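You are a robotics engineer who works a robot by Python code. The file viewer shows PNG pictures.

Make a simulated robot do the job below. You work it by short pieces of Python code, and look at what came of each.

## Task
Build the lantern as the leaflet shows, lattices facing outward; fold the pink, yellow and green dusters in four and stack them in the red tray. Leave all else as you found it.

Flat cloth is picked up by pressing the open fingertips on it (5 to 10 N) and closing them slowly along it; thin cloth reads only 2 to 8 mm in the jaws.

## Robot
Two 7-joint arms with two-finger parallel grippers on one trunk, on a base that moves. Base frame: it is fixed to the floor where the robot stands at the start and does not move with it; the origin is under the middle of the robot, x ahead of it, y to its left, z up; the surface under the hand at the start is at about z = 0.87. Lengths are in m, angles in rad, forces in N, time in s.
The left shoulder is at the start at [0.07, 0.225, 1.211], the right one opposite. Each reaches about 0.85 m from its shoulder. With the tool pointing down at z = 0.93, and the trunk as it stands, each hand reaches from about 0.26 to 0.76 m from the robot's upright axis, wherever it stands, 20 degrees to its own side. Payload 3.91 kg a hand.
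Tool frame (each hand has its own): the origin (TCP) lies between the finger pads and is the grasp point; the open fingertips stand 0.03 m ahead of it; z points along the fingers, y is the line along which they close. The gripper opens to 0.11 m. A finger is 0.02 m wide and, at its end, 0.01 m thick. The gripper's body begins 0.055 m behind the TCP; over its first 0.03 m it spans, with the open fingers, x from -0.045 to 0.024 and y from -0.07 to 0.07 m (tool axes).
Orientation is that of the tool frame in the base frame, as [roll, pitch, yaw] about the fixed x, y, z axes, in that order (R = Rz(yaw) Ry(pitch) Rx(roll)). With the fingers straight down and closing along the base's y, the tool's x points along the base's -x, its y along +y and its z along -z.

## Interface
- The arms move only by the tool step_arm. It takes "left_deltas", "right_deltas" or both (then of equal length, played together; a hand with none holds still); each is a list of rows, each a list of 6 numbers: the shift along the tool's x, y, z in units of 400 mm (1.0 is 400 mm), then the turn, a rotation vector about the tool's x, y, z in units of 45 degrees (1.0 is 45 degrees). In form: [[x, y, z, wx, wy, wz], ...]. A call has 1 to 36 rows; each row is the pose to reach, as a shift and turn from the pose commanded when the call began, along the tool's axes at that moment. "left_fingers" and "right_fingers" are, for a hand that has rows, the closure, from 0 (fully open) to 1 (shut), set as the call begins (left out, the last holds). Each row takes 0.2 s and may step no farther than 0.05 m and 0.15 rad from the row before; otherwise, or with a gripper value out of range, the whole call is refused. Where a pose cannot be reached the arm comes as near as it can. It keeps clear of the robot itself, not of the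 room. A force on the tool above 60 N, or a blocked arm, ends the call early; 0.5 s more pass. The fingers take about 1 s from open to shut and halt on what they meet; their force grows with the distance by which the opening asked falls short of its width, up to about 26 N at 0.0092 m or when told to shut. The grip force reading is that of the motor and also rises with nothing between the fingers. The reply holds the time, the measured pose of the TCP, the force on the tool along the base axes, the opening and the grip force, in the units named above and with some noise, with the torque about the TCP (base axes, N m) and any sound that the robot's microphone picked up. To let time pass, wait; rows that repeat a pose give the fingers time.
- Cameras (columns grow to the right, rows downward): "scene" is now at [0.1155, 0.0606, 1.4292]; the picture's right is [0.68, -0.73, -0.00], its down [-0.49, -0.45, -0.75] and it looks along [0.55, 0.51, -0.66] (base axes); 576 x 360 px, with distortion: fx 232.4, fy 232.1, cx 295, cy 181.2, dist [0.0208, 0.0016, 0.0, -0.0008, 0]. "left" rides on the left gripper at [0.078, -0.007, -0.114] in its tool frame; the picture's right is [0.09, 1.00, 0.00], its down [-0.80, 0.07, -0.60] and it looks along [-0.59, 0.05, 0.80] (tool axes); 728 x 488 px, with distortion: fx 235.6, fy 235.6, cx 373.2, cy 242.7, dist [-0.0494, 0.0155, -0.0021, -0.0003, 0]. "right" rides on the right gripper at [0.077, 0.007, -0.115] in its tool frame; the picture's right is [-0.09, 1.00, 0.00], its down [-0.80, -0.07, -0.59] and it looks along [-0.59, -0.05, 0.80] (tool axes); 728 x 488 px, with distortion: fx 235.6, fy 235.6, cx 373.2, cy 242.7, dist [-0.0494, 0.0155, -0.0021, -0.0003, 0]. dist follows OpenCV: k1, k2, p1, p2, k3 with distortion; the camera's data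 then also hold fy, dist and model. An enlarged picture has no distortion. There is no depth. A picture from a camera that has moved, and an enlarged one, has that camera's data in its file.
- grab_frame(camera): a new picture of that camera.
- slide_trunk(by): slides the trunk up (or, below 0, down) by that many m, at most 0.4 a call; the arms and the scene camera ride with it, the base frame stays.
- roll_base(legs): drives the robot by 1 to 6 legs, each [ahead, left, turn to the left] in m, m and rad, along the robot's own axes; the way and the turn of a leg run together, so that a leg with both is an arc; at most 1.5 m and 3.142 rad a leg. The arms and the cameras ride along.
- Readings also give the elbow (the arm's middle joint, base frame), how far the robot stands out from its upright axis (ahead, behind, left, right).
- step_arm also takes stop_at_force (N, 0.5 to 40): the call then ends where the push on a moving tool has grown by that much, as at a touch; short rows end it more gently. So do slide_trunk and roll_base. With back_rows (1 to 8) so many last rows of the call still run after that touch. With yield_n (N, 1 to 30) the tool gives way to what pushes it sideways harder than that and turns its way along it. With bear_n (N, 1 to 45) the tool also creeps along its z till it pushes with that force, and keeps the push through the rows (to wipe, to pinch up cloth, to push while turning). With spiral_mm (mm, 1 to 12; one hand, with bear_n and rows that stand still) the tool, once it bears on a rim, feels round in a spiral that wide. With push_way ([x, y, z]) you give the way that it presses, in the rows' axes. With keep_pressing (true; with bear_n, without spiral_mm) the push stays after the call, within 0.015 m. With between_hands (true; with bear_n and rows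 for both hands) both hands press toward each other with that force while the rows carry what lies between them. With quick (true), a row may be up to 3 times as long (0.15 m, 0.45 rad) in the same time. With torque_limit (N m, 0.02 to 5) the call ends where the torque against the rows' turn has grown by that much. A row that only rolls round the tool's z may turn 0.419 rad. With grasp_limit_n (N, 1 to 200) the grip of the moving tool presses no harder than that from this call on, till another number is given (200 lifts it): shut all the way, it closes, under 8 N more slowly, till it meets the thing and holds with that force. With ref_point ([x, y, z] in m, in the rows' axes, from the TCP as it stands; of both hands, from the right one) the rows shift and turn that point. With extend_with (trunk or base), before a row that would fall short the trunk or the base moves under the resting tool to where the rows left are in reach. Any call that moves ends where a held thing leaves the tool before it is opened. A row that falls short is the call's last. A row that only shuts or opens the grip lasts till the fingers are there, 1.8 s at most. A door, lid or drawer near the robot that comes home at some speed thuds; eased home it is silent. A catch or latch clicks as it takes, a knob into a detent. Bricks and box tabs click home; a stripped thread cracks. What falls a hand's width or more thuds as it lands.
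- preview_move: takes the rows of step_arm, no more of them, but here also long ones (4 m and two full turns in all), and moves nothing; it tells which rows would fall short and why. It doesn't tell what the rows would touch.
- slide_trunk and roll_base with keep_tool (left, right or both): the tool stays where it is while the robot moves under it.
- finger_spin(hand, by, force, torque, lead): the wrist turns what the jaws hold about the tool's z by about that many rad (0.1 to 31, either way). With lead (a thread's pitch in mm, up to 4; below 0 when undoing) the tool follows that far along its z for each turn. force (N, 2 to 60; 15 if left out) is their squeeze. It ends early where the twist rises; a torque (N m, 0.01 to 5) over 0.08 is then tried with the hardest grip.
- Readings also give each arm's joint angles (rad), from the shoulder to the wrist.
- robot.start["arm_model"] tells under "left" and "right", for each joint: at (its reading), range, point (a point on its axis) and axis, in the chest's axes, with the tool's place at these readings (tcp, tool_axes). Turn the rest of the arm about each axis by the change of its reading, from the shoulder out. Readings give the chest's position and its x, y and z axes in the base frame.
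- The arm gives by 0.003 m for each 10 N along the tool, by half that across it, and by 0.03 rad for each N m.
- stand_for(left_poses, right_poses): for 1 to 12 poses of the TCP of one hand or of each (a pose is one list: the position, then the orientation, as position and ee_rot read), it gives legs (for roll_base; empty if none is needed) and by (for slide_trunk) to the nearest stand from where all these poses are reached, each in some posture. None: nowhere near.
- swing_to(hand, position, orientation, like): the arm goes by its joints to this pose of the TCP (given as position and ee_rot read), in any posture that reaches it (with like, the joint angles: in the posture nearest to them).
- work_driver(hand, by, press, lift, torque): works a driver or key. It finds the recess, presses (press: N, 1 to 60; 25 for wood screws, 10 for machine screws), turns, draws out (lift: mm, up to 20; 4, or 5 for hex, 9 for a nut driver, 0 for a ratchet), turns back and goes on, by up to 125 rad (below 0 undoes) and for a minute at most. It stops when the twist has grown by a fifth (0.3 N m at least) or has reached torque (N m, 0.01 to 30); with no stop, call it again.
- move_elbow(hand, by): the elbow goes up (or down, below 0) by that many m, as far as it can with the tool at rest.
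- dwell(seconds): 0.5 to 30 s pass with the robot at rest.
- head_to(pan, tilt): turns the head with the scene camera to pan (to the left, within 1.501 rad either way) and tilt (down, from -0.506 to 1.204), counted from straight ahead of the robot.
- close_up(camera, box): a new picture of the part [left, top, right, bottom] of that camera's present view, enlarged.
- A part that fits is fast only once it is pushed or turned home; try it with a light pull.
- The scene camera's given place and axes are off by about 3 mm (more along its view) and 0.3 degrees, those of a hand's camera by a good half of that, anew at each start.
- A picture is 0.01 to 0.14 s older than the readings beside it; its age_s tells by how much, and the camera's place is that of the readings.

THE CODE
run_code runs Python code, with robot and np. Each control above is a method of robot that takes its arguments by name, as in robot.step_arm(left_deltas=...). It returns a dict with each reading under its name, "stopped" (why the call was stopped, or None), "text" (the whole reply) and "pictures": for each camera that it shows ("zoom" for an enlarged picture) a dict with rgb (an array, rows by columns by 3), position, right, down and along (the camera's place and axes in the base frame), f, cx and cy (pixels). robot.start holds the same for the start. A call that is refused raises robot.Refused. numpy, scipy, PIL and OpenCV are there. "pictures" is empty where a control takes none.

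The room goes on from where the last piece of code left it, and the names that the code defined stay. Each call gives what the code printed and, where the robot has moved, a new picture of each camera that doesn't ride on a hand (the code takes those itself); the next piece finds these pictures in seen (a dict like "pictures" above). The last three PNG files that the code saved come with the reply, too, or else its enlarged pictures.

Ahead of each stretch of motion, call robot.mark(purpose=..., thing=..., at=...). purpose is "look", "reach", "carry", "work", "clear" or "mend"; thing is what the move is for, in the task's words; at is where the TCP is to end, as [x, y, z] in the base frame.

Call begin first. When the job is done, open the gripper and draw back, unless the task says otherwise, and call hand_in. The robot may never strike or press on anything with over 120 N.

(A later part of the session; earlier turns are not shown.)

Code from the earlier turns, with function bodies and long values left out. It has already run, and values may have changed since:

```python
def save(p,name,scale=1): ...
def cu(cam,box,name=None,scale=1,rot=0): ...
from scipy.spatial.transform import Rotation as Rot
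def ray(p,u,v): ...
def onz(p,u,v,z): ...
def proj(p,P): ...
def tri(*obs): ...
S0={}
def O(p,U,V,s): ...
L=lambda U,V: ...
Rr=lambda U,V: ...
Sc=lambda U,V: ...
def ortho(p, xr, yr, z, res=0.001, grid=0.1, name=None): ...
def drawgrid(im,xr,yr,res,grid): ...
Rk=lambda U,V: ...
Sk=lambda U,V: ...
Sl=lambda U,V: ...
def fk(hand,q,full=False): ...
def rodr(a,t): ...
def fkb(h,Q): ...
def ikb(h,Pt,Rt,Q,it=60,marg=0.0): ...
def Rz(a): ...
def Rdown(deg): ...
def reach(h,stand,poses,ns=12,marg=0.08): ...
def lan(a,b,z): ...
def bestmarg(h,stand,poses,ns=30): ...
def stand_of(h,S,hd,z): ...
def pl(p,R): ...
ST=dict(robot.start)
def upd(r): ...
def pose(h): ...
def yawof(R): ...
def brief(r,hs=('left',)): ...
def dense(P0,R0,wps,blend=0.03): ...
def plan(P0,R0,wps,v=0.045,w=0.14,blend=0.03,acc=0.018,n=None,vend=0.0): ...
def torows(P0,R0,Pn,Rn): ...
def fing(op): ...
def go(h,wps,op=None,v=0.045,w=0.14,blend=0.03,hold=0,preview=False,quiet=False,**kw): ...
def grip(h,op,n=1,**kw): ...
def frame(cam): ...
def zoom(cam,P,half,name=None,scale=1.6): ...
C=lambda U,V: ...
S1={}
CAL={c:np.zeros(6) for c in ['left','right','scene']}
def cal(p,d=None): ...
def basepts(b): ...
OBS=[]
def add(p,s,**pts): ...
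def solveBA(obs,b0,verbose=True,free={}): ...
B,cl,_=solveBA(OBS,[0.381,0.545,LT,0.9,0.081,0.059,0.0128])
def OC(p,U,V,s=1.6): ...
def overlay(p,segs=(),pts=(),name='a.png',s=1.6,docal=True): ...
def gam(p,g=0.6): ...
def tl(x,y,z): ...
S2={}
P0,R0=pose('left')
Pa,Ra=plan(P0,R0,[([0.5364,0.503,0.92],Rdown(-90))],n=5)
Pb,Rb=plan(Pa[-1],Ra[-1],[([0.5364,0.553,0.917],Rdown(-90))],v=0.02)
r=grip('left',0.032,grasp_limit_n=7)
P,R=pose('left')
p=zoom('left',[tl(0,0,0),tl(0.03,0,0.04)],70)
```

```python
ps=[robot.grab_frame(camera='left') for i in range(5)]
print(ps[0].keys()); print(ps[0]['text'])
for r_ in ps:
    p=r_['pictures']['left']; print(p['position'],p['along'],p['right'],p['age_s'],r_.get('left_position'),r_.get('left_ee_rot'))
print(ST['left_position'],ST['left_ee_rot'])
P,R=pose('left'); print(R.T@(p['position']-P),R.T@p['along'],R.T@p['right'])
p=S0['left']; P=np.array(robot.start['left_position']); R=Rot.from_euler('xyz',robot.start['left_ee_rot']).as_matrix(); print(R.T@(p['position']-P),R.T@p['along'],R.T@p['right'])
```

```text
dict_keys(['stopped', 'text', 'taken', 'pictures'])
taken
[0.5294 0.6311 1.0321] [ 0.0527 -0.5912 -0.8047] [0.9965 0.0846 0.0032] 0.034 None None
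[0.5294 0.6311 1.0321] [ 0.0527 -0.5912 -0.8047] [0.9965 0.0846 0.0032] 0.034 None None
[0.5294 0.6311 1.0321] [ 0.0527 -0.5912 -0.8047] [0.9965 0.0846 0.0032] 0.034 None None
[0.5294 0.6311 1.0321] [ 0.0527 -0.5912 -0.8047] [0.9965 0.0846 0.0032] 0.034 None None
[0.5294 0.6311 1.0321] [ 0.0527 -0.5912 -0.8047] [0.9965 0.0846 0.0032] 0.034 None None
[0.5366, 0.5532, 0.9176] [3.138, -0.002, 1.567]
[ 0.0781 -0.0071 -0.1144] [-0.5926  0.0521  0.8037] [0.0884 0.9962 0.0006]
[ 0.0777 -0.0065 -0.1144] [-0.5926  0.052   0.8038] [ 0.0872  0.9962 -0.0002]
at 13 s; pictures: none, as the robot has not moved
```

```python
robot.mark(purpose='carry',thing='candle',at=[0.3817,0.5452,0.945])
r=go('left',[([0.5364,0.553,0.98],Rdown(-90)),([0.3817,0.5452,0.98],Rdown(-90)),([0.3817,0.5452,0.963],Rdown(-90))],v=0.035,blend=0.02)
P,R=pose('left')
def circ(c,r,z): return [[c[0]+r*np.cos(a),c[1]+r*np.sin(a),z] for a in np.linspace(0,2*np.pi,50)]
S3={}
S3['l']=zoom('left',[tl(0,0,0.04),tl(0.03,0,0.05)],70); overlay(gam(S3['l']),[circ(B,0.021,B[3]),circ(P,0.019,P[2]-0.0466)],[],'a.png')
S3['s']=zoom('scene',[B[0],B[1],0.92],48); overlay(gam(S3['s']),[circ(B,0.021,B[3]),circ(P,0.019,P[2]-0.0466)],[],'b.png',2);
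S3['lf']=frame('left'); save(S3['lf'],'c.png',1.6)
```

```text
t 14.6 stopped: None
  left [0.382  0.545  0.9631] yaw -89.59 z [-0.0036  0.002  -1.    ] F [-0.7, 1.4, 1.7] T [-0.02, -0.05, 0.2] open 0.0371 grip 6.3 q [-0.22  2.17 -0.33  1.73 -0.91  0.49  0.3 ]
  > left joints allow a turn about the tool's z of: [3.665, -2.967]
at 15 s; pictures: scene, a.png, b.png, c.png
```

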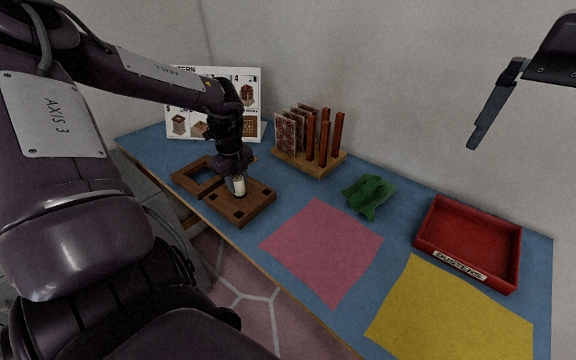

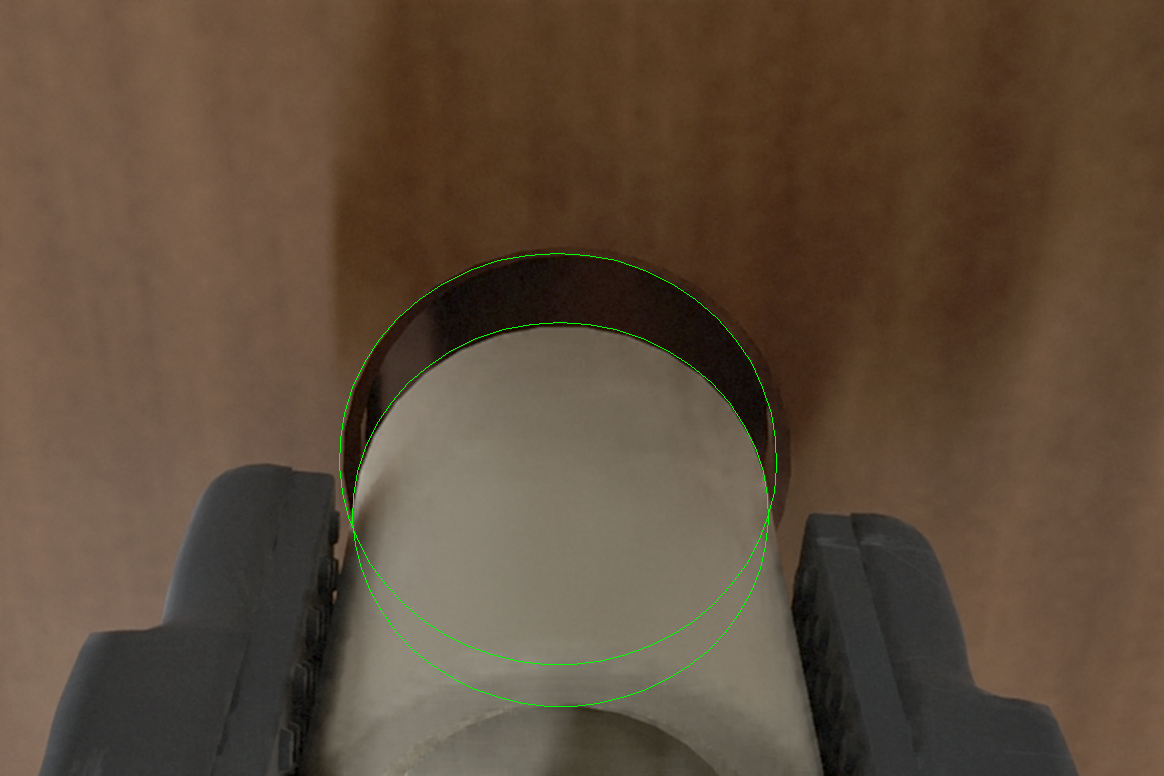

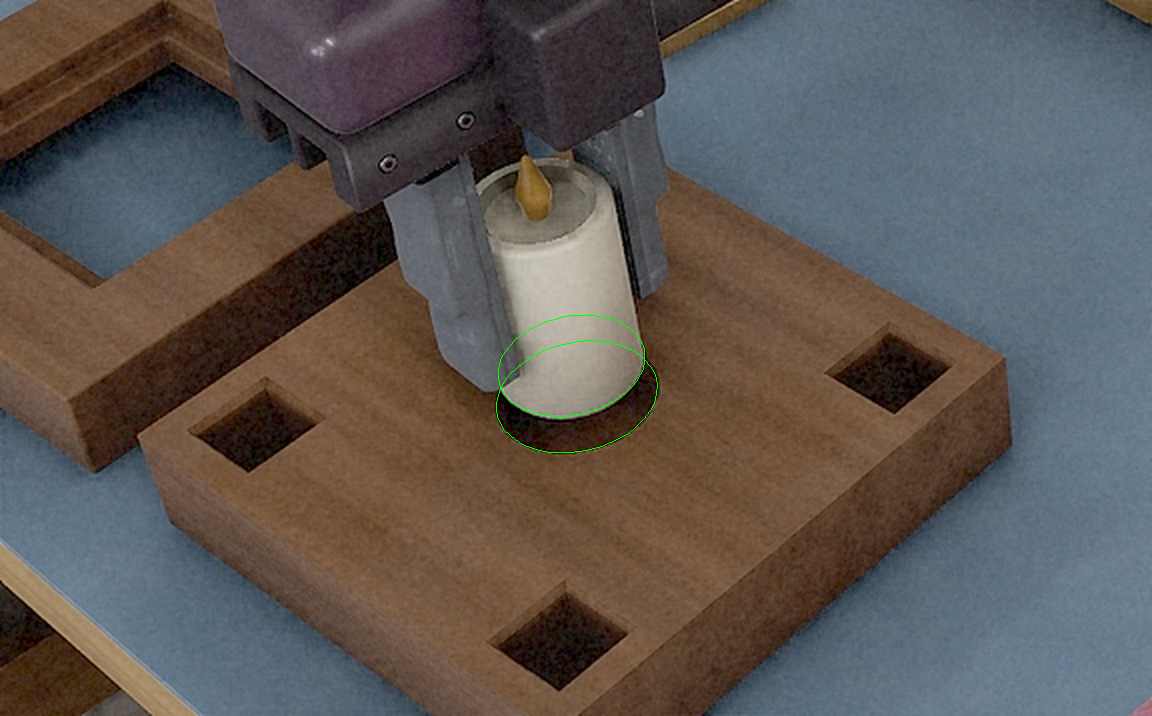

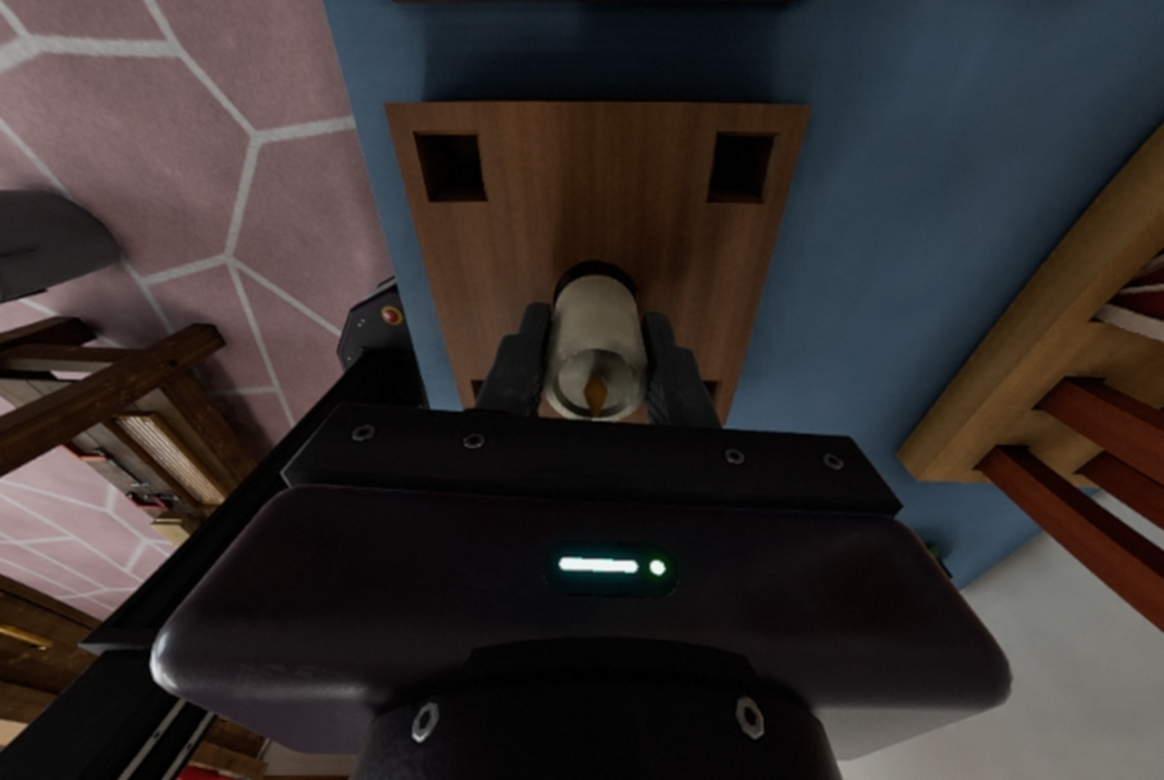

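```python
D=basepts(B)
S3['sock']=zoom('left',[D['mp'],D['pp'],D['mp_mm'],D['pp_pm']],60,'a.png')
r=go('left',[([0.3825,0.5456,0.938],Rdown(-90))],v=0.004,stop_at_force=5)
P,R=pose('left'); print('foot z',P[2]-0.0466)
p=zoom('scene',[B[0],B[1],0.92],48); overlay(gam(p),[],[],'b.png',2);
```

```text
t 16.4 stopped: stopped in row 7 (left hand): the force on the tool changed by as much as was asked; the commanded pose now lies on the row's line, as far along as the tool got
  left [0.3825 0.5449 0.9453] yaw -90.10 z [-0.0036  0.     -1.    ] F [0.8, 1.0, 0.7] T [-0.02, 0.14, 0.19] open 0.0371 grip 6.0 q [-0.27  2.14 -0.31  1.71 -0.89  0.46  0.3 ]
  > left joints allow a turn about the tool's z of: [3.665, -2.967]
  > stopped in row 7 (left hand): the force on the tool changed by as much as was asked; the commanded pose now lies on the row's line, as far along as the tool got
foot z 0.8987
at 16 s; pictures: scene, a.png, b.png
```

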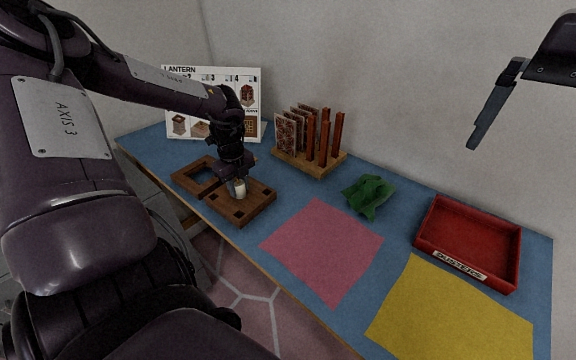

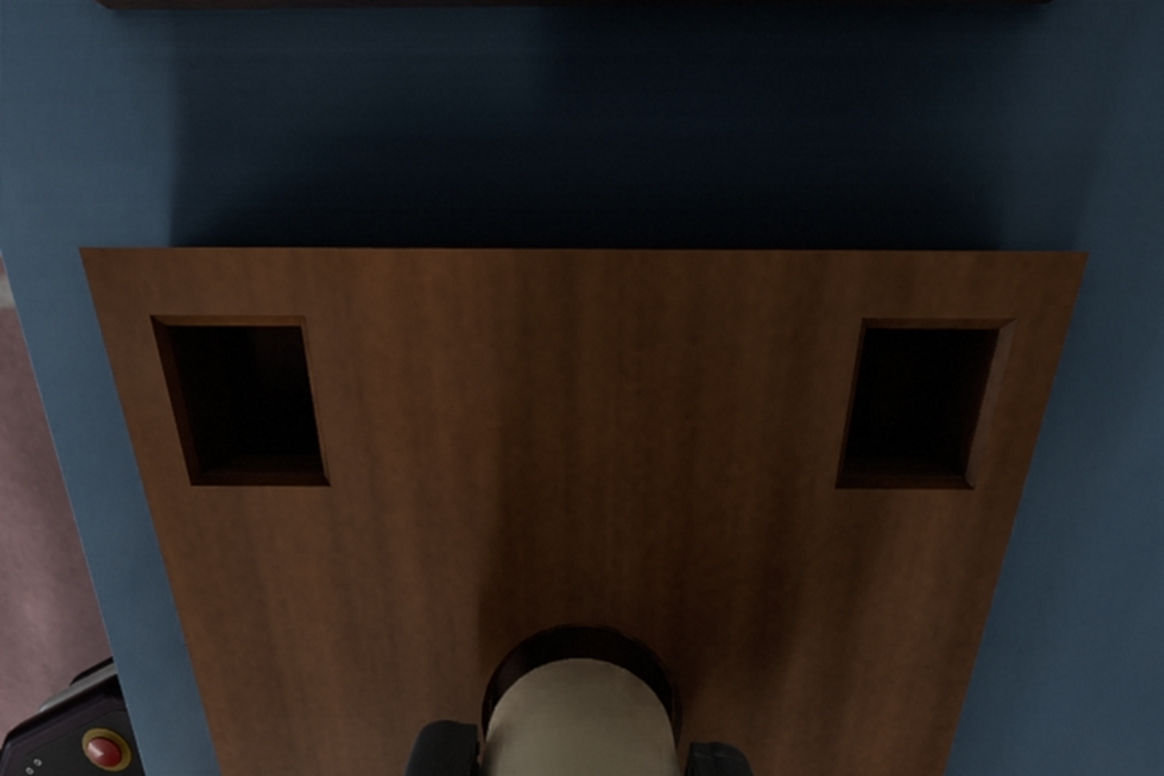

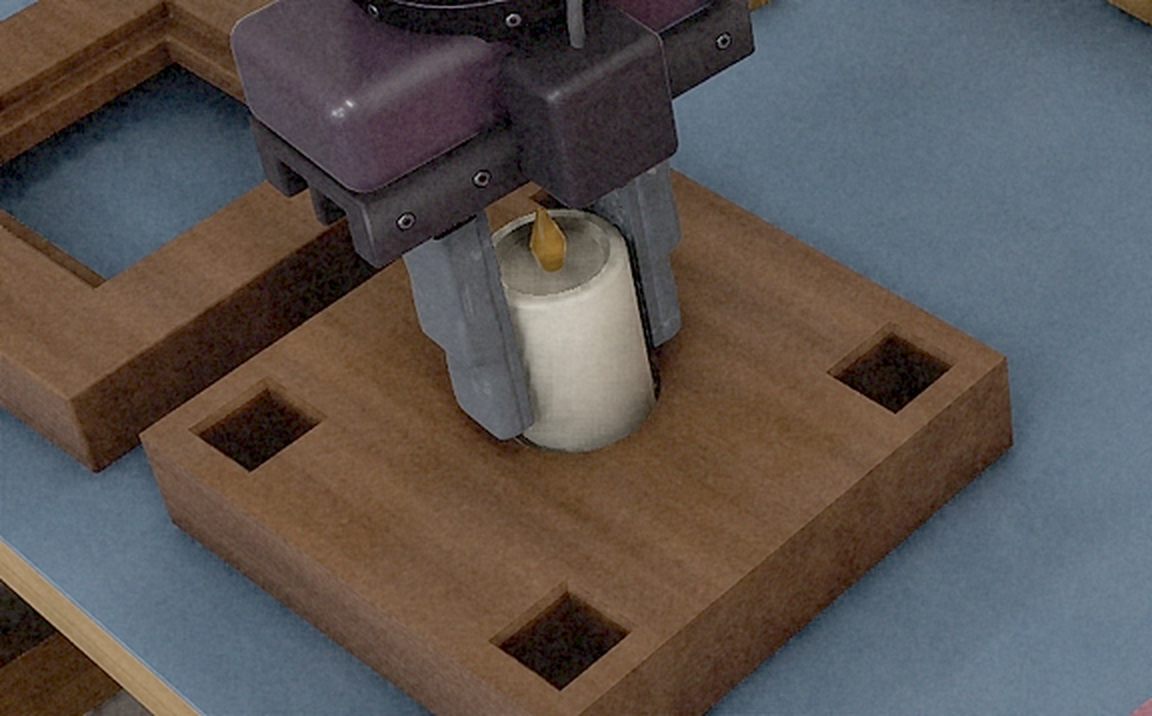

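```python
add(S3['sock'],1.6,mp=(79,247),pp=(1087,252),mp_mp=(150,315),mp_pp=(305,316),mp_pm=(331,486),mp_mm=(190,485),pp_mp=(863,318),pp_pp=(1016,319),pp_pm=(974,489),pp_mm=(835,488))
B,cl,_=solveBA(OBS,B); CAL.update(cl)
I=overlay(gam(S1['base']),[circ(B,0.0195,B[3]-0.006)[::1]],[],'a.png',4); I.crop((1000,350,1750,950)).save('a.png')
I=overlay(gam(S0['s_base']),[circ(B,0.0195,B[3]-0.006)[::1]],[],'b.png',5); I.crop((1050,600,1700,1000)).save('b.png')
```

```text
base [0.3822 0.545  0.0904 0.9057 0.0798 0.0584 0.0125] 5.176763318574748 sd mm [0.58 0.64 1.97 2.07 0.24 0.17 0.05]
left [ 0.4  2.3  0.9 -0.8  1.4  0.8] sd [0.7 1.3 1.6 2.  1.9 1.9]
right [-0.1 -0.7 -0.9  1.   2.  -1. ] sd [1.3 1.4 1.9 2.2 2.  2.1]
scene [-1.1  2.   4.7  0.1  3.2  3.7] sd [1.9 2.1 2.3 2.7 2.7 2.5]
('left', 0, 20, 0.53, 1.51, array([ 0. ,  0.2, -0.1, -0.3,  0.1,  0.2]))
('left', 1, 13, 0.55, 1.49, array([ 0.1, -0.1, -0.2,  0.3,  0.2, -0.2]))
('scene', 2, 20, 0.99, 2.71, array([-0. ,  0.1,  0. ,  0. ,  0.2,  0.2]))
('right', 3, 14, 1.59, 3.61, array([-0. , -0.1, -0. ,  0.2,  0.4, -0.2]))
('left', 4, 10, 0.67, 1.11, array([-0.1,  0. ,  0.3, -0.1, -0.1,  0.1]))
at 16 s; pictures: a.png, b.png
```

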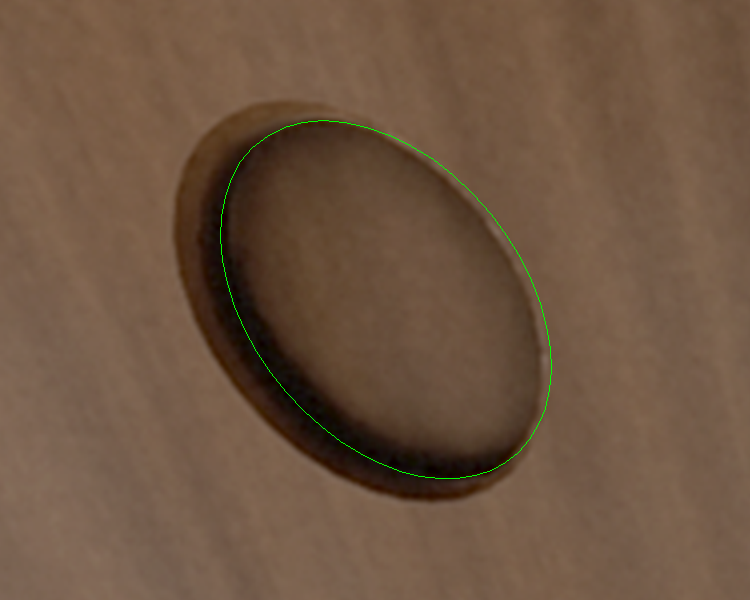

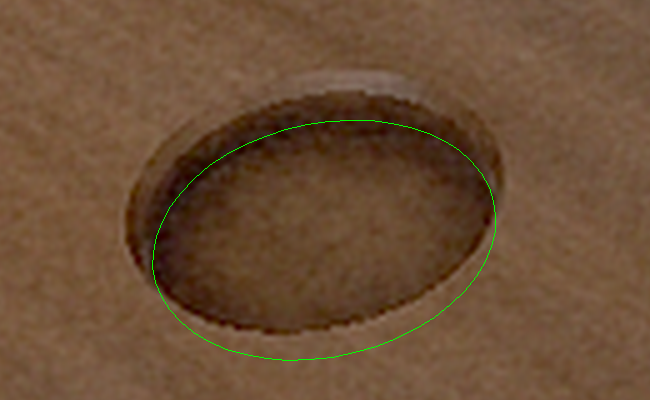

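```python
robot.mark(purpose='clear',thing='candle',at=[0.3825,0.545,1.0])
P0,R0=pose('left')
Pb,Rb=plan(P0,R0,[([P0[0],P0[1],1.005],R0)],v=0.03)
rows=[[0.]*6]*3+torows(P0,R0,Pb,Rb)
r=upd(robot.step_arm(left_deltas=rows,left_fingers=fing(0.055))); brief(r)
S4={}
D=basepts(B)
S4['l']=zoom('left',[D['mp'],D['pp'],D['mm'],D['pm']],60,'a.png')
S4['s']=zoom('scene',[D['mp'],D['pp'],D['mm'],D['pm']],48,'b.png',2)
S4['sr']=zoom('scene',[[0.68,0.44,1.07],[0.8,0.68,1.04],[0.66,0.68,0.88],[0.63,0.43,0.87]],48)
robot.mark(purpose='reach',thing='post',at=[0.69,0.453,1.06])
r=upd(robot.slide_trunk(by=0.18)); brief(r)
r=upd(robot.roll_base(legs=[[0.055,0.083,-0.4]])); brief(r); print(ST['robot x, y, heading'],ST['chest position'])
S5={}
S5['lf']=frame('left'); save(S5['lf'],'c.png',1.6)
```

```text
t 18.9 stopped: None
  left [0.3821 0.5456 1.0054] yaw -90.10 z [-0.0056  0.     -1.    ] F [-0.3, -0.2, 1.2] T [0.0, 0.0, -0.04] open 0.0551 grip 0.0 q [-0.14  2.23 -0.33  1.72 -0.97  0.57  0.26]
  > left joints allow a turn about the tool's z of: [3.491, -2.793]
t 21.7 stopped: None
  left [0.3828 0.5454 1.1839] yaw -90.10 z [-0.0056 -0.002  -1.    ] F [-0.9, -0.1, 0.8] T [0.13, -0.02, 0.21] open 0.0551 grip 0.0 q [-0.14  2.23 -0.33  1.73 -0.96  0.57  0.27]
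t 23.9 stopped: None
  left [0.6425 0.4128 1.1844] yaw -114.11 z [-0.0041 -0.0004 -1.    ] F [-0.6, 0.2, 1.8] T [0.15, -0.03, -0.03] open 0.0551 grip 0.0 q [-0.14  2.24 -0.33  1.73 -0.96  0.57  0.27]
[0.0755, 0.0708, -0.416] [0.0773, 0.0707, 1.3909]
at 24 s; pictures: scene, a.png, b.png, c.png
```

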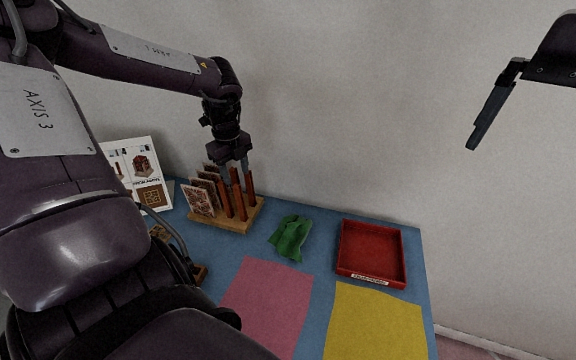

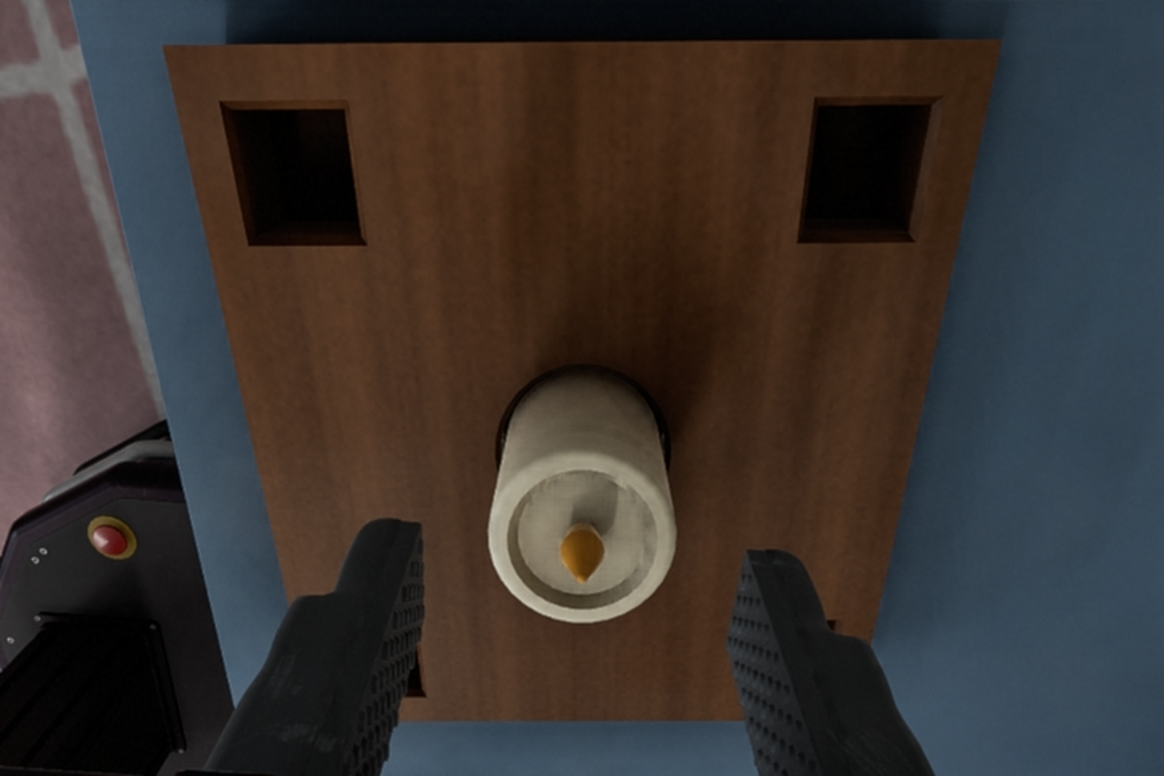

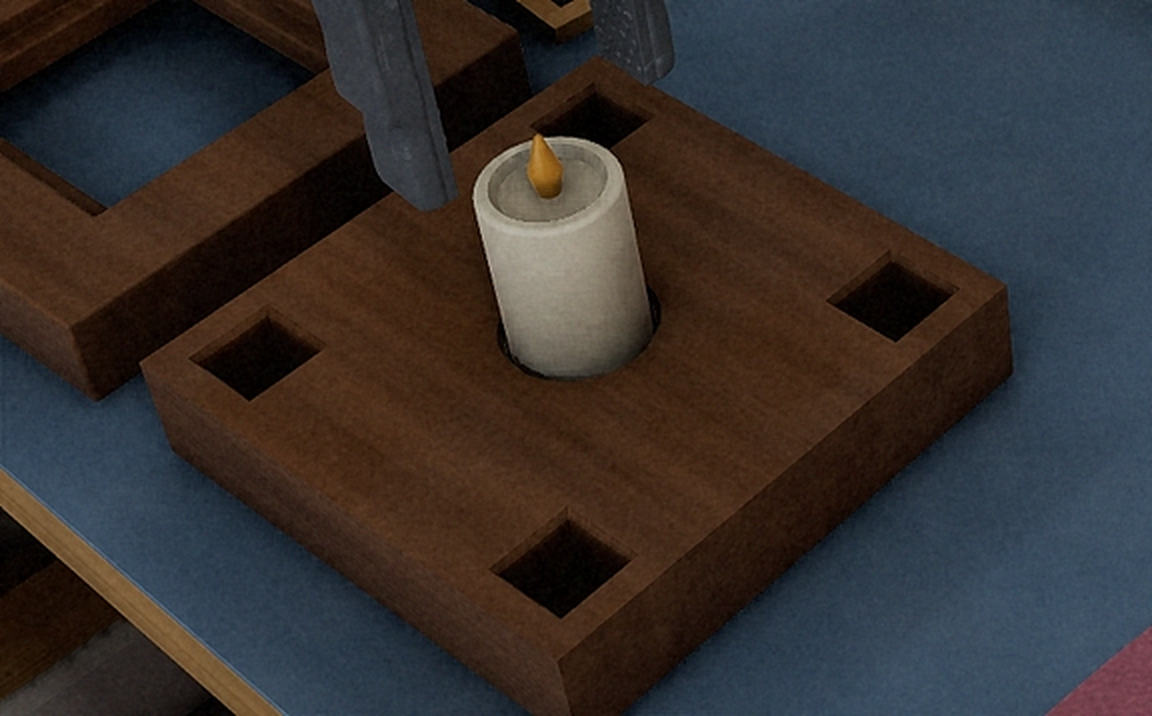

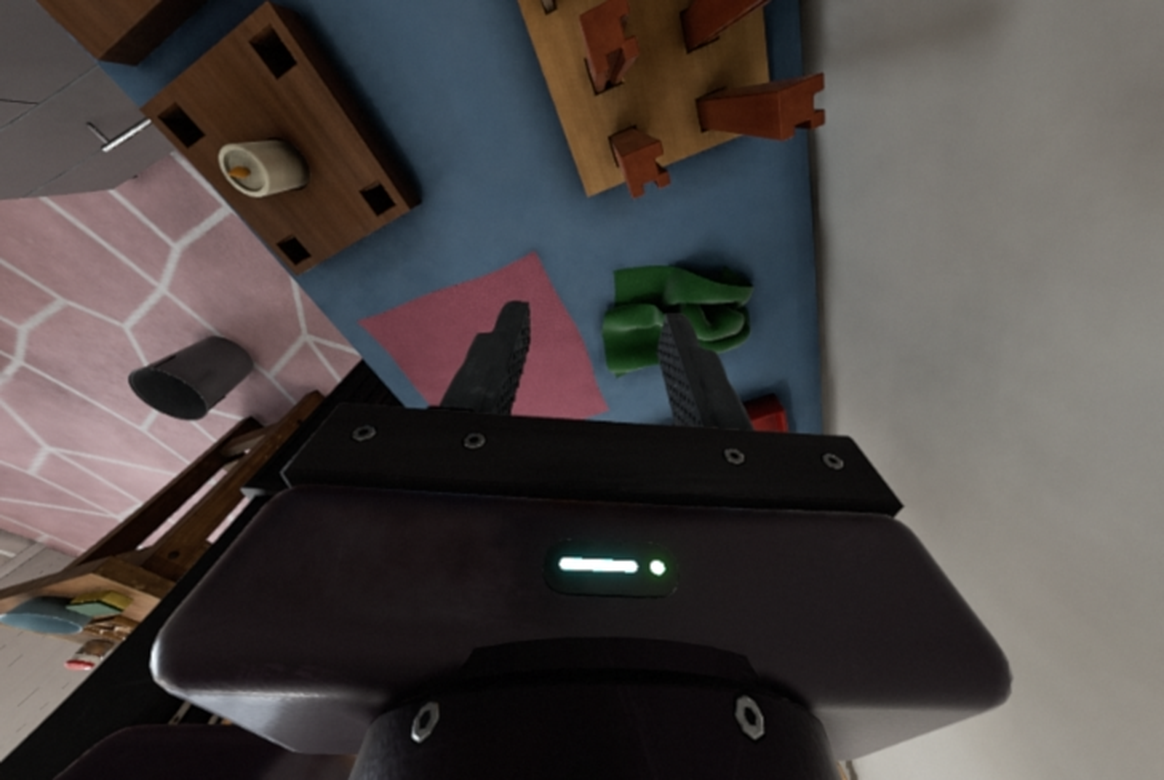

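```python
add(S4['l'],1.6,mp=(163,45),pp=(1001,39),mp_mp=(219,100),mp_pp=(348,100),mp_pm=(368,245),mp_mm=(248,245),pp_mp=(815,97),pp_pp=(943,96),pp_pm=(915,242),pp_mm=(797,243))
B,cl,_=solveBA(OBS,B,verbose=False); CAL.update(cl); print(B)
def basesegs(B):
    D=basepts(B); o=['mm','mp','pp','pm','mm']
    return [[D[k] for k in o]]+[[D[n+'_'+k] for k in o] for n in o[:4]]
D=basepts(B)
S5['base']=zoom('left',[D['mp'],D['pp'],D['mm'],D['pm']],60); overlay(gam(S5['base']),basesegs(B),[],'a.png')
S5['posts']=cu('left',[350,0,530,130],'b.png',1.6); S5['posts']['cam']='left'
S5['sposts']=cu('scene',[175,155,275,235],'c.png',2); S5['sposts']['cam']='scene'
```

```text
[0.3822 0.545  0.0904 0.9057 0.0798 0.0584 0.0125]
at 24 s; pictures: a.png, b.png, c.png
```

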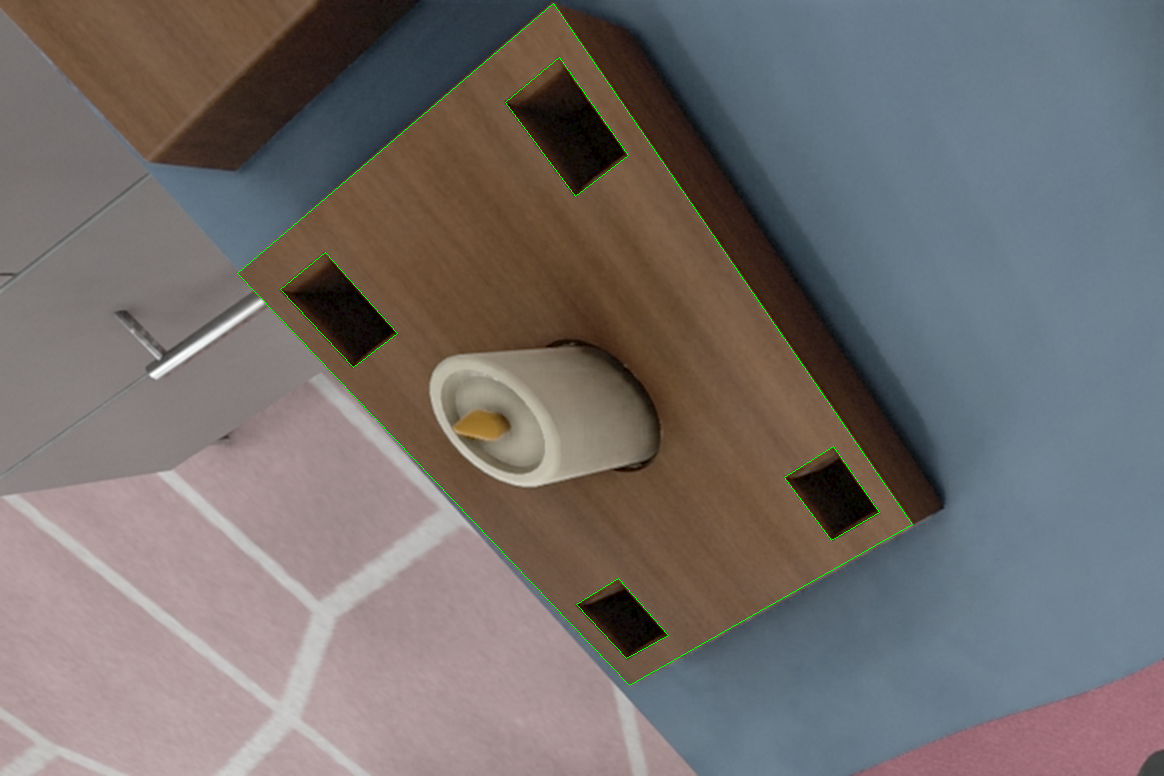

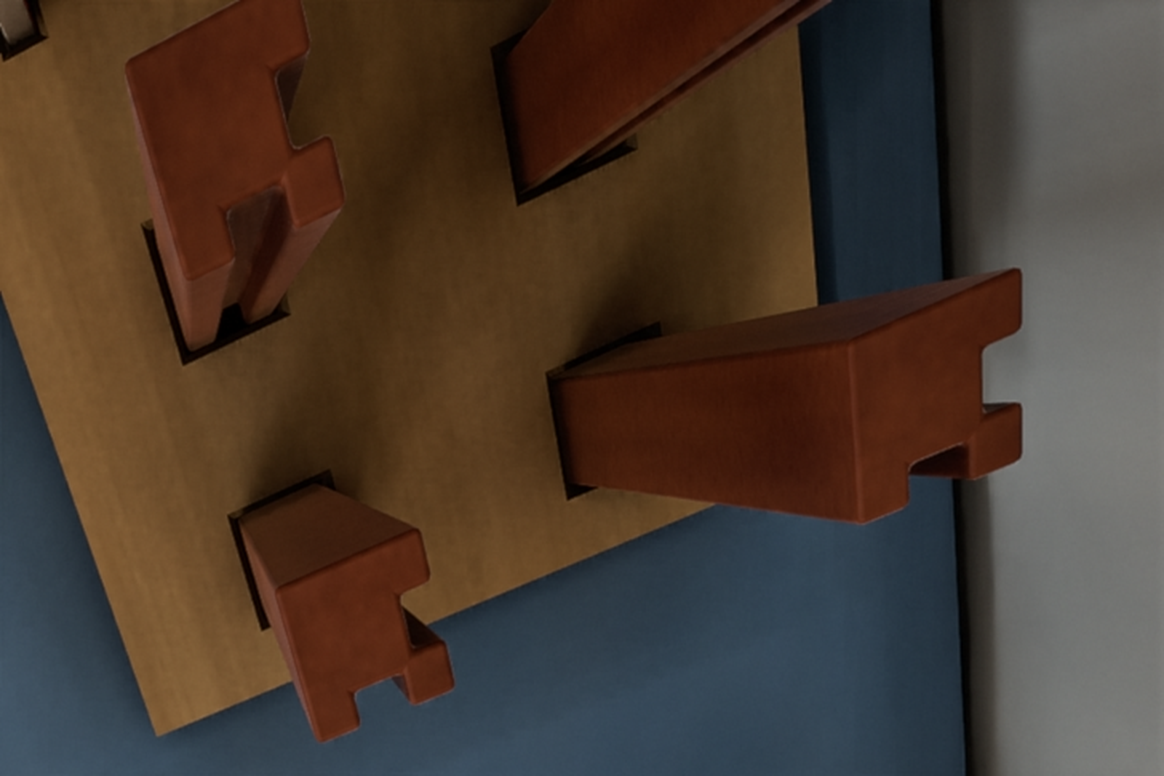

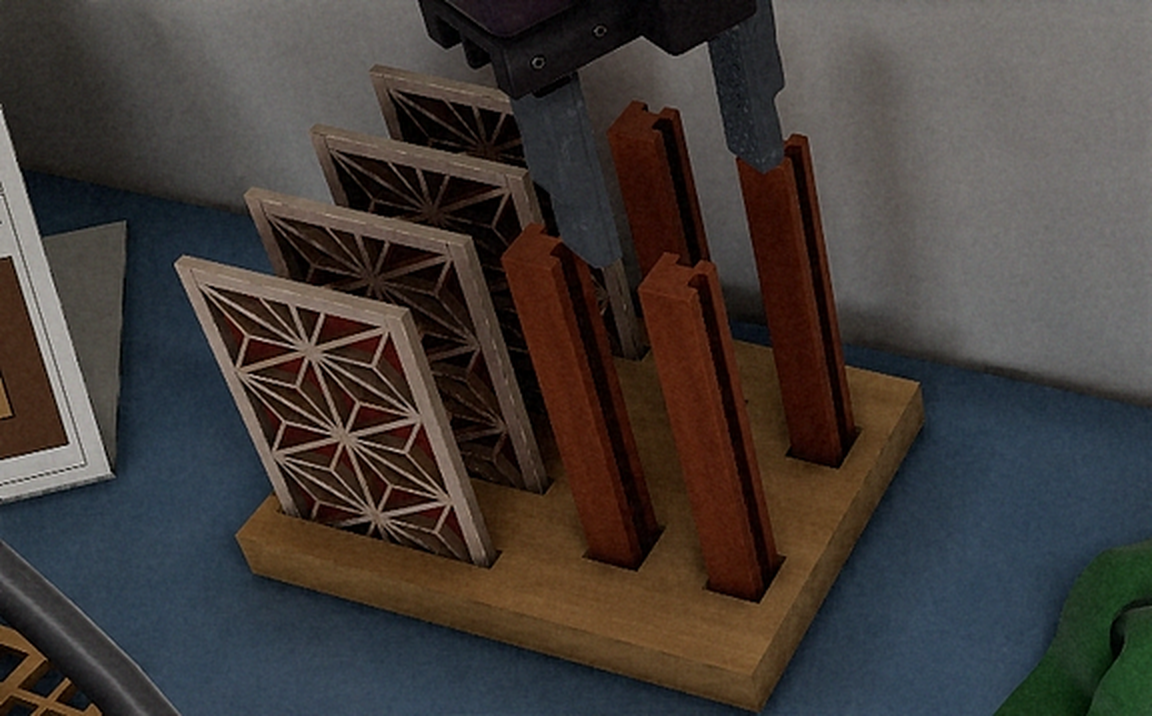

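```python
add(S5['base'],1.6,mp=(239,273),pp=(555,4),pm=(912,524),mm=(629,685))
add(S5['posts'],1.6,A_mp=(277,588),A_pp=(421,528),A_pm=(456,688),A_mm=(316,744),B_mp=(125,63),B_pm=(345,207),B_mm=(188,282),C_mp=(851,342),C_pp=(1023,266),C_pm=(1023,460),C_mm=(861,525),
  hA_mp=(228,515),hA_mm=(262,631),hB_mp=(141,224),hB_mm=(184,366),hB_pm=(290,314),hC_mp=(546,373),hC_mm=(567,500),hD_mm=(518,206),hD_pm=(638,149),K_mm=(157,737))
add(S5['sposts'],2,A_mp=(639,285),A_mm=(690,297),A_pm=(716,262),A_pp=(665,252),B_mp=(502,255),B_mm=(550,265),D_mp=(608,133),D_mm=(655,140),D_pm=(680,109),D_pp=(637,100),C_pm=(807,135),C_mp=(736,158),
  hA_mp=(705,586),hA_mm=(758,603),hA_pm=(785,559),hB_mp=(583,556),hB_mm=(637,572),hB_pm=(665,527),hC_mp=(787,454),hC_mm=(839,468),hC_pm=(862,428),K_mm=(753,675),
  p1_mp=(175,265),p1_mm=(401,320),p1_pm=(411,308),p2_mp=(244,196),p2_mm=(463,246),p2_pm=(472,236),p3_mp=(310,132),p3_mm=(519,177),p4_mp=(370,72))
add(S0['r_rack'],1.6,A_mm=(507,474),A_mp=(577,467),B_mm=(692,458),B_mp=(761,451),C_mm=(403,637),C_mp=(465,632),D_mm=(569,625),D_mp=(629,620),
  hA_mm=(186,227),hA_mp=(248,222),hA_pm=(167,279),hB_mm=(321,215),hB_mp=(383,209),hB_pm=(299,267),hC_mm=(129,375),hC_mp=(186,369),hC_pm=(113,417),hD_mm=(253,364),hD_pm=(234,407),K_mm=(182,161),
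  p1_mm=(846,353),p1_pm=(838,366),p2_mm=(771,452),p2_mp=(1072,429),p3_mm=(694,542),p3_mp=(982,521),p4_mm=(630,623),p4_mp=(902,604))
add(S0['s_rack'],2,A_mm=(697,403),A_mp=(604,383),A_pm=(738,380),A_pp=(666,351),B_mm=(489,323),B_mp=(400,307),B_pm=(530,300),C_mm=(896,284),C_mp=(805,266),C_pm=(933,260),C_pp=(860,235),D_mm=(694,209),D_mp=(607,195),D_pm=(731,191),D_pp=(660,166),
  p1_mm=(218,387),p1_pm=(234,378),p2_mm=(335,322),p2_pm=(351,315),p2_mp=(33,204),p3_mm=(446,262),p3_mp=(147,151),p4_mm=(552,207),p4_mp=(253,100))
add(S0['s_leaf'],2,p1_mp=(917,414))
def initfree(obs):
    D=basepts(B); F={}
    for n in sorted(set(o[1] for o in obs)-set(D)):
        oo=[(cal(o[0]),o[2],o[3]) for o in obs if o[1]==n]
        F[n]=tri(*oo)[0]
    return F
B,cl,F=solveBA(OBS,B,free=initfree(OBS)); CAL.update(cl)
for n in F: print(n,F[n],sum(o[1]==n for o in OBS))
```

```text
base [0.3822 0.5448 0.0905 0.9051 0.0796 0.0583 0.0125] 5.184662917073372 sd mm [0.52 0.55 1.73 1.92 0.17 0.12 0.04]
left [0.5 2.2 2.  0.2 1.2 0.2] sd [0.7 1.2 1.5 1.7 1.5 1.5]
right [ 0.6  0.2 -1.9  0.1  0.8 -3.4] sd [1.  1.3 1.7 1.6 1.7 2. ]
scene [-0.7  4.1  7.7  1.   2.1  4.8] sd [1.6 1.8 1.6 1.9 2.1 1.7]
('left', 0, 20, 0.54, 1.61, array([ 0. ,  0.1, -0. , -0.3, -0. ,  0.3]))
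('left', 1, 13, 0.55, 1.53, array([-0. , -0.2, -0.1,  0.3,  0.1, -0.1]))
('scene', 2, 20, 1.02, 2.77, array([-0.1, -0. ,  0.2,  0.5,  0.2,  0.4]))
('right', 3, 14, 1.64, 3.69, array([ 0.1,  0. , -0.1,  0. ,  0.1, -0.6]))
('left', 4, 10, 0.55, 0.95, array([-0.1,  0. ,  0.3, -0.1, -0.1,  0.2]))
('left', 5, 10, 0.52, 1.2, array([ 0. , -0. ,  0. ,  0. ,  0.1,  0. ]))
('left', 6, 4, 0.3, 0.64, array([ 0.2,  0.2, -0.1,  0.1,  0.2, -0.4]))
('left', 6, 21, 0.58, 2.62, array([ 0.2,  0.2, -0.1,  0.1,  0.2, -0.4]))
('scene', 7, 31, 0.63, 2.74, array([ 0. ,  0.1, -0.1, -0.4, -0.1, -0.2]))
('right', 3, 28, 0.68, 2.63, array([ 0.1,  0. , -0.1,  0. ,  0.1, -0.6]))
('scene', 2, 24, 1.63, 6.01, array([-0.1, -0. ,  0.2,  0.5,  0.2,  0.4]))
('scene', 2, 1, 0.12, 0.16, array([-0.1, -0. ,  0.2,  0.5,  0.2,  0.4]))
A_mm [0.6736 0.4408 1.0725] 4
A_mp [0.6732 0.4626 1.0715] 4
A_pm [0.695  0.4416 1.0713] 3
A_pp [0.6948 0.4628 1.071 ] 3
B_mm [0.6722 0.4986 1.0729] 4
B_mp [0.6714 0.5204 1.0713] 4
B_pm [0.6932 0.4992 1.0719] 2
C_mm [0.7536 0.4429 1.0719] 3
C_mp [0.7531 0.4646 1.0711] 4
C_pm [0.7749 0.4436 1.0713] 3
C_pp [0.775  0.465  1.0704] 2
D_mm [0.7457 0.4935 1.0778] 3
D_mp [0.7501 0.5216 1.0716] 3
D_pm [0.7738 0.502  1.0706] 2
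D_pp [0.7723 0.5221 1.0714] 2
K_mm [0.6367 0.424  0.8976] 3
hA_mm [0.6708 0.4386 0.897 ] 3
hA_mp [0.6704 0.4651 0.8974] 3
hA_pm [0.6981 0.4409 0.8952] 2
hB_mm [0.6694 0.4964 0.8969] 3
hB_mp [0.6687 0.5231 0.8968] 3
hB_pm [0.6957 0.4973 0.8974] 3
hC_mm [0.7507 0.4407 0.8974] 3
hC_mp [0.7501 0.4671 0.8974] 3
hC_pm [0.7775 0.4424 0.8963] 2
hD_mm [0.7494 0.4985 0.8971] 2
hD_pm [0.7758 0.4992 0.8974] 2
p1_mm [0.65   0.5579 1.0465] 3
p1_mp [0.6508 0.6643 1.0426] 2
p1_pm [0.6548 0.5571 1.0477] 3
p2_mm [0.6921 0.5581 1.0479] 3
p2_mp [0.6932 0.6637 1.0447] 3
p2_pm [0.7017 0.561  1.0446] 2
p3_mm [0.7392 0.5623 1.045 ] 3
p3_mp [0.7371 0.6644 1.0446] 3
p4_mm [0.7821 0.5622 1.0454] 2
p4_mp [0.7819 0.6667 1.0439] 3
at 24 s; pictures: none, as the robot has not moved
```

```python
POST=dict(A=[0.6842,0.4520],B=[0.6825,0.5098],C=[0.7642,0.4540],D=[0.7625,0.5118]); PT=1.0715; RY=1.5
def sq(c,h,z,deg): 
    return [np.r_[np.array(c[:2])+Rz(np.radians(deg))[:2,:2]@np.array([a*h,b*h]),z] for a,b in [(-1,-1),(-1,1),(1,1),(1,-1),(-1,-1)]]
robot.mark(purpose='reach',thing='post',at=POST['B']+[1.052])
wp=[(POST['B']+[1.115],Rdown(RY-90))]
r=go('left',wp+[(POST['B']+[1.052],Rdown(RY-90))],preview=True)
if 'every row is in reach' in r['text']:
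    r=go('left',wp,op=0.04)
    S6={}
    S6['l']=zoom('left',[POST['B']+[PT],POST['A']+[PT],POST['B']+[0.9]],70); overlay(gam(S6['l']),[sq(POST[k],0.011,PT,RY) for k in POST],[],'a.png')
```

```text
7 rows: every row is in reach
t 25.7 stopped: None
  left [0.681  0.5099 1.1153] yaw -88.21 z [ 0.0036  0.0001 -1.    ] F [-0.8, -1.0, 0.2] T [0.4, -0.06, 0.04] open 0.04 grip 0.1 q [-0.46  2.05 -0.25  1.32 -0.92  0.58  0.45]
  > left joints allow a turn about the tool's z of: [4.363, -2.793]
at 26 s; pictures: scene, a.png
```

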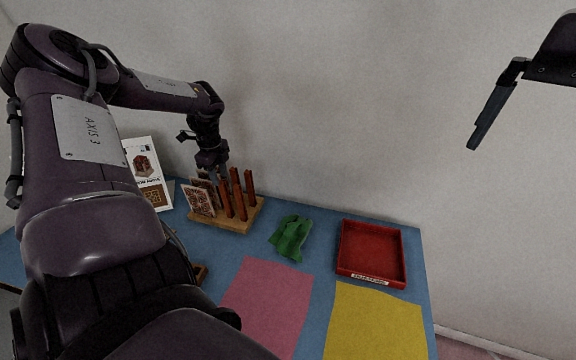

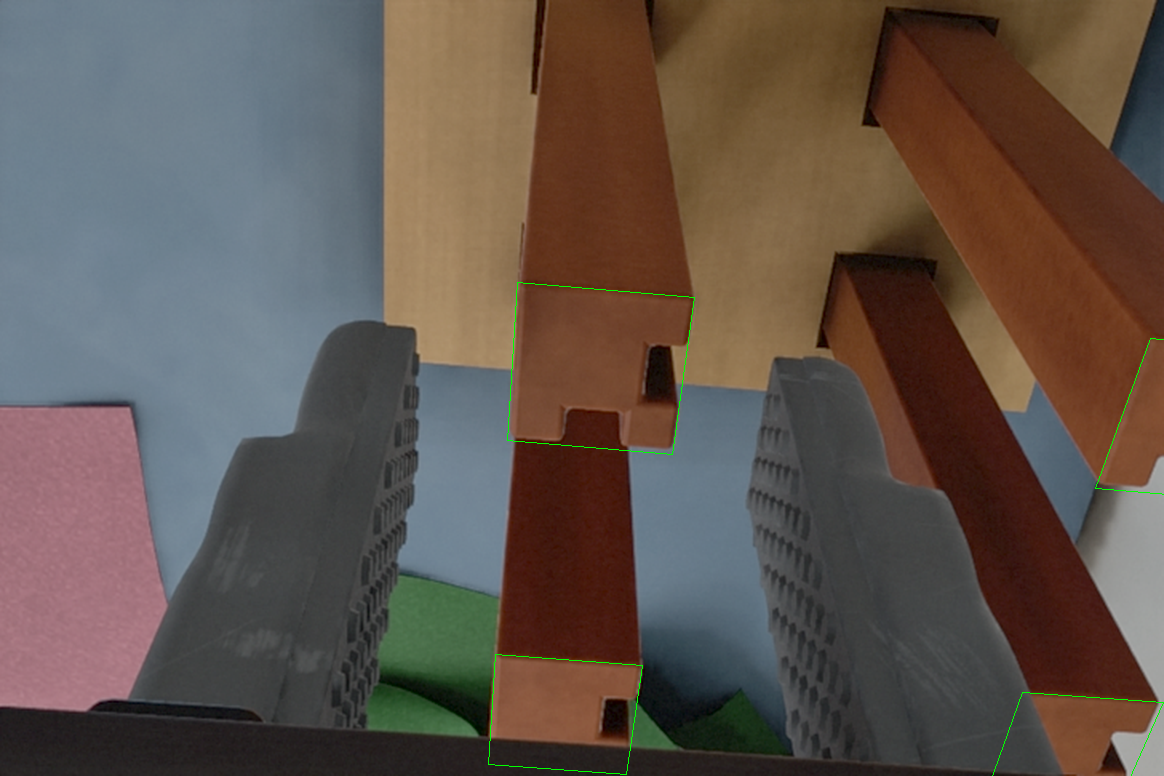

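```python
CMD={'left':(np.array([0.6815,0.5099,1.1152]),Rdown(RY-90+0.15)),'right':pose('right')}
def settle(h,a=0.25):
    P,R=pose(h); Pc,Rc=CMD[h]
    if np.linalg.norm(P-Pc)>0.004 or Rot.from_matrix(Rc.T@R).magnitude()>0.03: 
        print('   (cmd reset; was off by',P-Pc,Rot.from_matrix(R@Rc.T).as_rotvec(),')'); CMD[h]=(P,R)
    else: CMD[h]=(Pc+a*(P-Pc),Rc@Rot.from_rotvec(a*Rot.from_matrix(Rc.T@R).as_rotvec()).as_matrix())
def run(paths,ops={},preview=False,quiet=False,free=True,**kw):
    a={}
    n=max(len(v[0]) for v in paths.values())
    for h,(Pn,Rn) in paths.items():
        rows=torows(*CMD[h],Pn,Rn); rows+=[rows[-1]]*(n-len(rows)); a[h+'_deltas']=rows
    if preview:
        r=robot.preview_move(**{k:v[:36] for k,v in a.items()}); print(n,'rows:',r['text']); return r
    assert n<=36,n
    for h,op in ops.items():
        if op is not None: a[h+'_fingers']=fing(op)
    r=upd(robot.step_arm(**a,**kw))
    for h,(Pn,Rn) in paths.items():
        if r['stopped'] or 'bear_n' in kw or 'yield_n' in kw:
            P,R=pose(h); Pd,Rd=dense(*CMD[h],list(zip(Pn,Rn)),0)
            i=np.argmin(np.linalg.norm(Pd-P,axis=1)+0.2*(Rd*Rot.from_matrix(R).inv()).magnitude())
            Pc=Pd[i].copy(); d=Pd[min(i+1,len(Pd)-1)]-Pd[max(i-1,0)]
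            if np.linalg.norm(d)>1e-6: d/=np.linalg.norm(d); Pc+=d*(d@(P-Pc))
            if 'bear_n' in kw: d=R[:,2]; Pc+=d*(d@(P-Pc))
            CMD[h]=(Pc,Rd[i].as_matrix()); settle(h,0)
        else:
            CMD[h]=(Pn[-1],Rn[-1])
            if free: settle(h)
    if not quiet: brief(r,tuple(paths))
    return r
def mk(h,wps,v=0.045,w=0.14,blend=0.03,hold=0,wait=0,n=None,start=None):
    P0,R0=CMD[h] if start is None else start
    Pn,Rn=plan(P0,R0,wps,v,w,blend,n=n)
    return np.r_[np.tile(P0,(wait,1)),Pn,np.tile(Pn[-1],(hold,1))],np.r_[np.tile(R0,(wait,1,1)),Rn,np.tile(Rn[-1],(hold,1,1))]
def cat(*ps): return np.concatenate([p[0] for p in ps]),np.concatenate([p[1] for p in ps])
def end(p): return p[0][-1],p[1][-1]
def go(h,wps,op=None,v=0.045,w=0.14,blend=0.03,hold=0,wait=0,**kw):
    return run({h:mk(h,wps,v,w,blend,hold,wait)},{h:op},**kw)
def chest():
    return np.array(ST['chest position']),Rz(ST['robot x, y, heading'][2])
def ride(f,keep=(),**kw):
    c0,C0=chest(); r=upd(f(**kw)); c1,C1=chest()
    for h in CMD:
        if h not in keep:
            P,R=CMD[h]; CMD[h]=(c1+C1@C0.T@(P-c0),C1@C0.T@R)
        settle(h,0.4)
    brief(r,('left','right')); print('  robot',ST['robot x, y, heading'],'chest',ST['chest position']); return r
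def ok(r): return 'every row is in reach' in r['text']
r=go('left',[(POST['B']+[1.052],Rdown(RY-90))],v=0.03)
r=grip('left',0.010,grasp_limit_n=200)
D=basepts(B); LY=np.degrees(B[2])
tgt=np.r_[D['smp'][:2],1.095]
wp=[(POST['B']+[1.105],Rdown(RY-90)),([0.60,0.51,1.11],Rdown(RY-90)),([0.45,0.615,1.11],Rdown(LY-90)),(tgt+[0,0,0.015],Rdown(LY-90)),(tgt,Rdown(LY-90))]
r=go('left',wp,preview=True,blend=0.012)
```

```text
t 26.9 stopped: None
  left [0.683  0.51   1.0527] yaw -88.79 z [-0.0004  0.002  -1.    ] F [-0.2, -1.5, 0.4] T [0.25, 0.0, 0.09] open 0.04 grip 0.1 q [-0.71  1.99 -0.11  1.26 -0.8   0.54  0.49]
  > left joints allow a turn about the tool's z of: [4.538, -2.793]
t 28.0 stopped: None
  left [0.6827 0.5095 1.0519] yaw -88.79 z [-0.0016 -0.     -1.    ] F [-0.3, -0.7, 1.5] T [0.16, 0.12, 0.05] open 0.0217 grip 26.1 q [-0.72  1.99 -0.11  1.26 -0.8   0.54  0.49]
  > left joints allow a turn about the tool's z of: [4.538, -2.793]
12 rows: every row is in reach
at 28 s; pictures: scene
```

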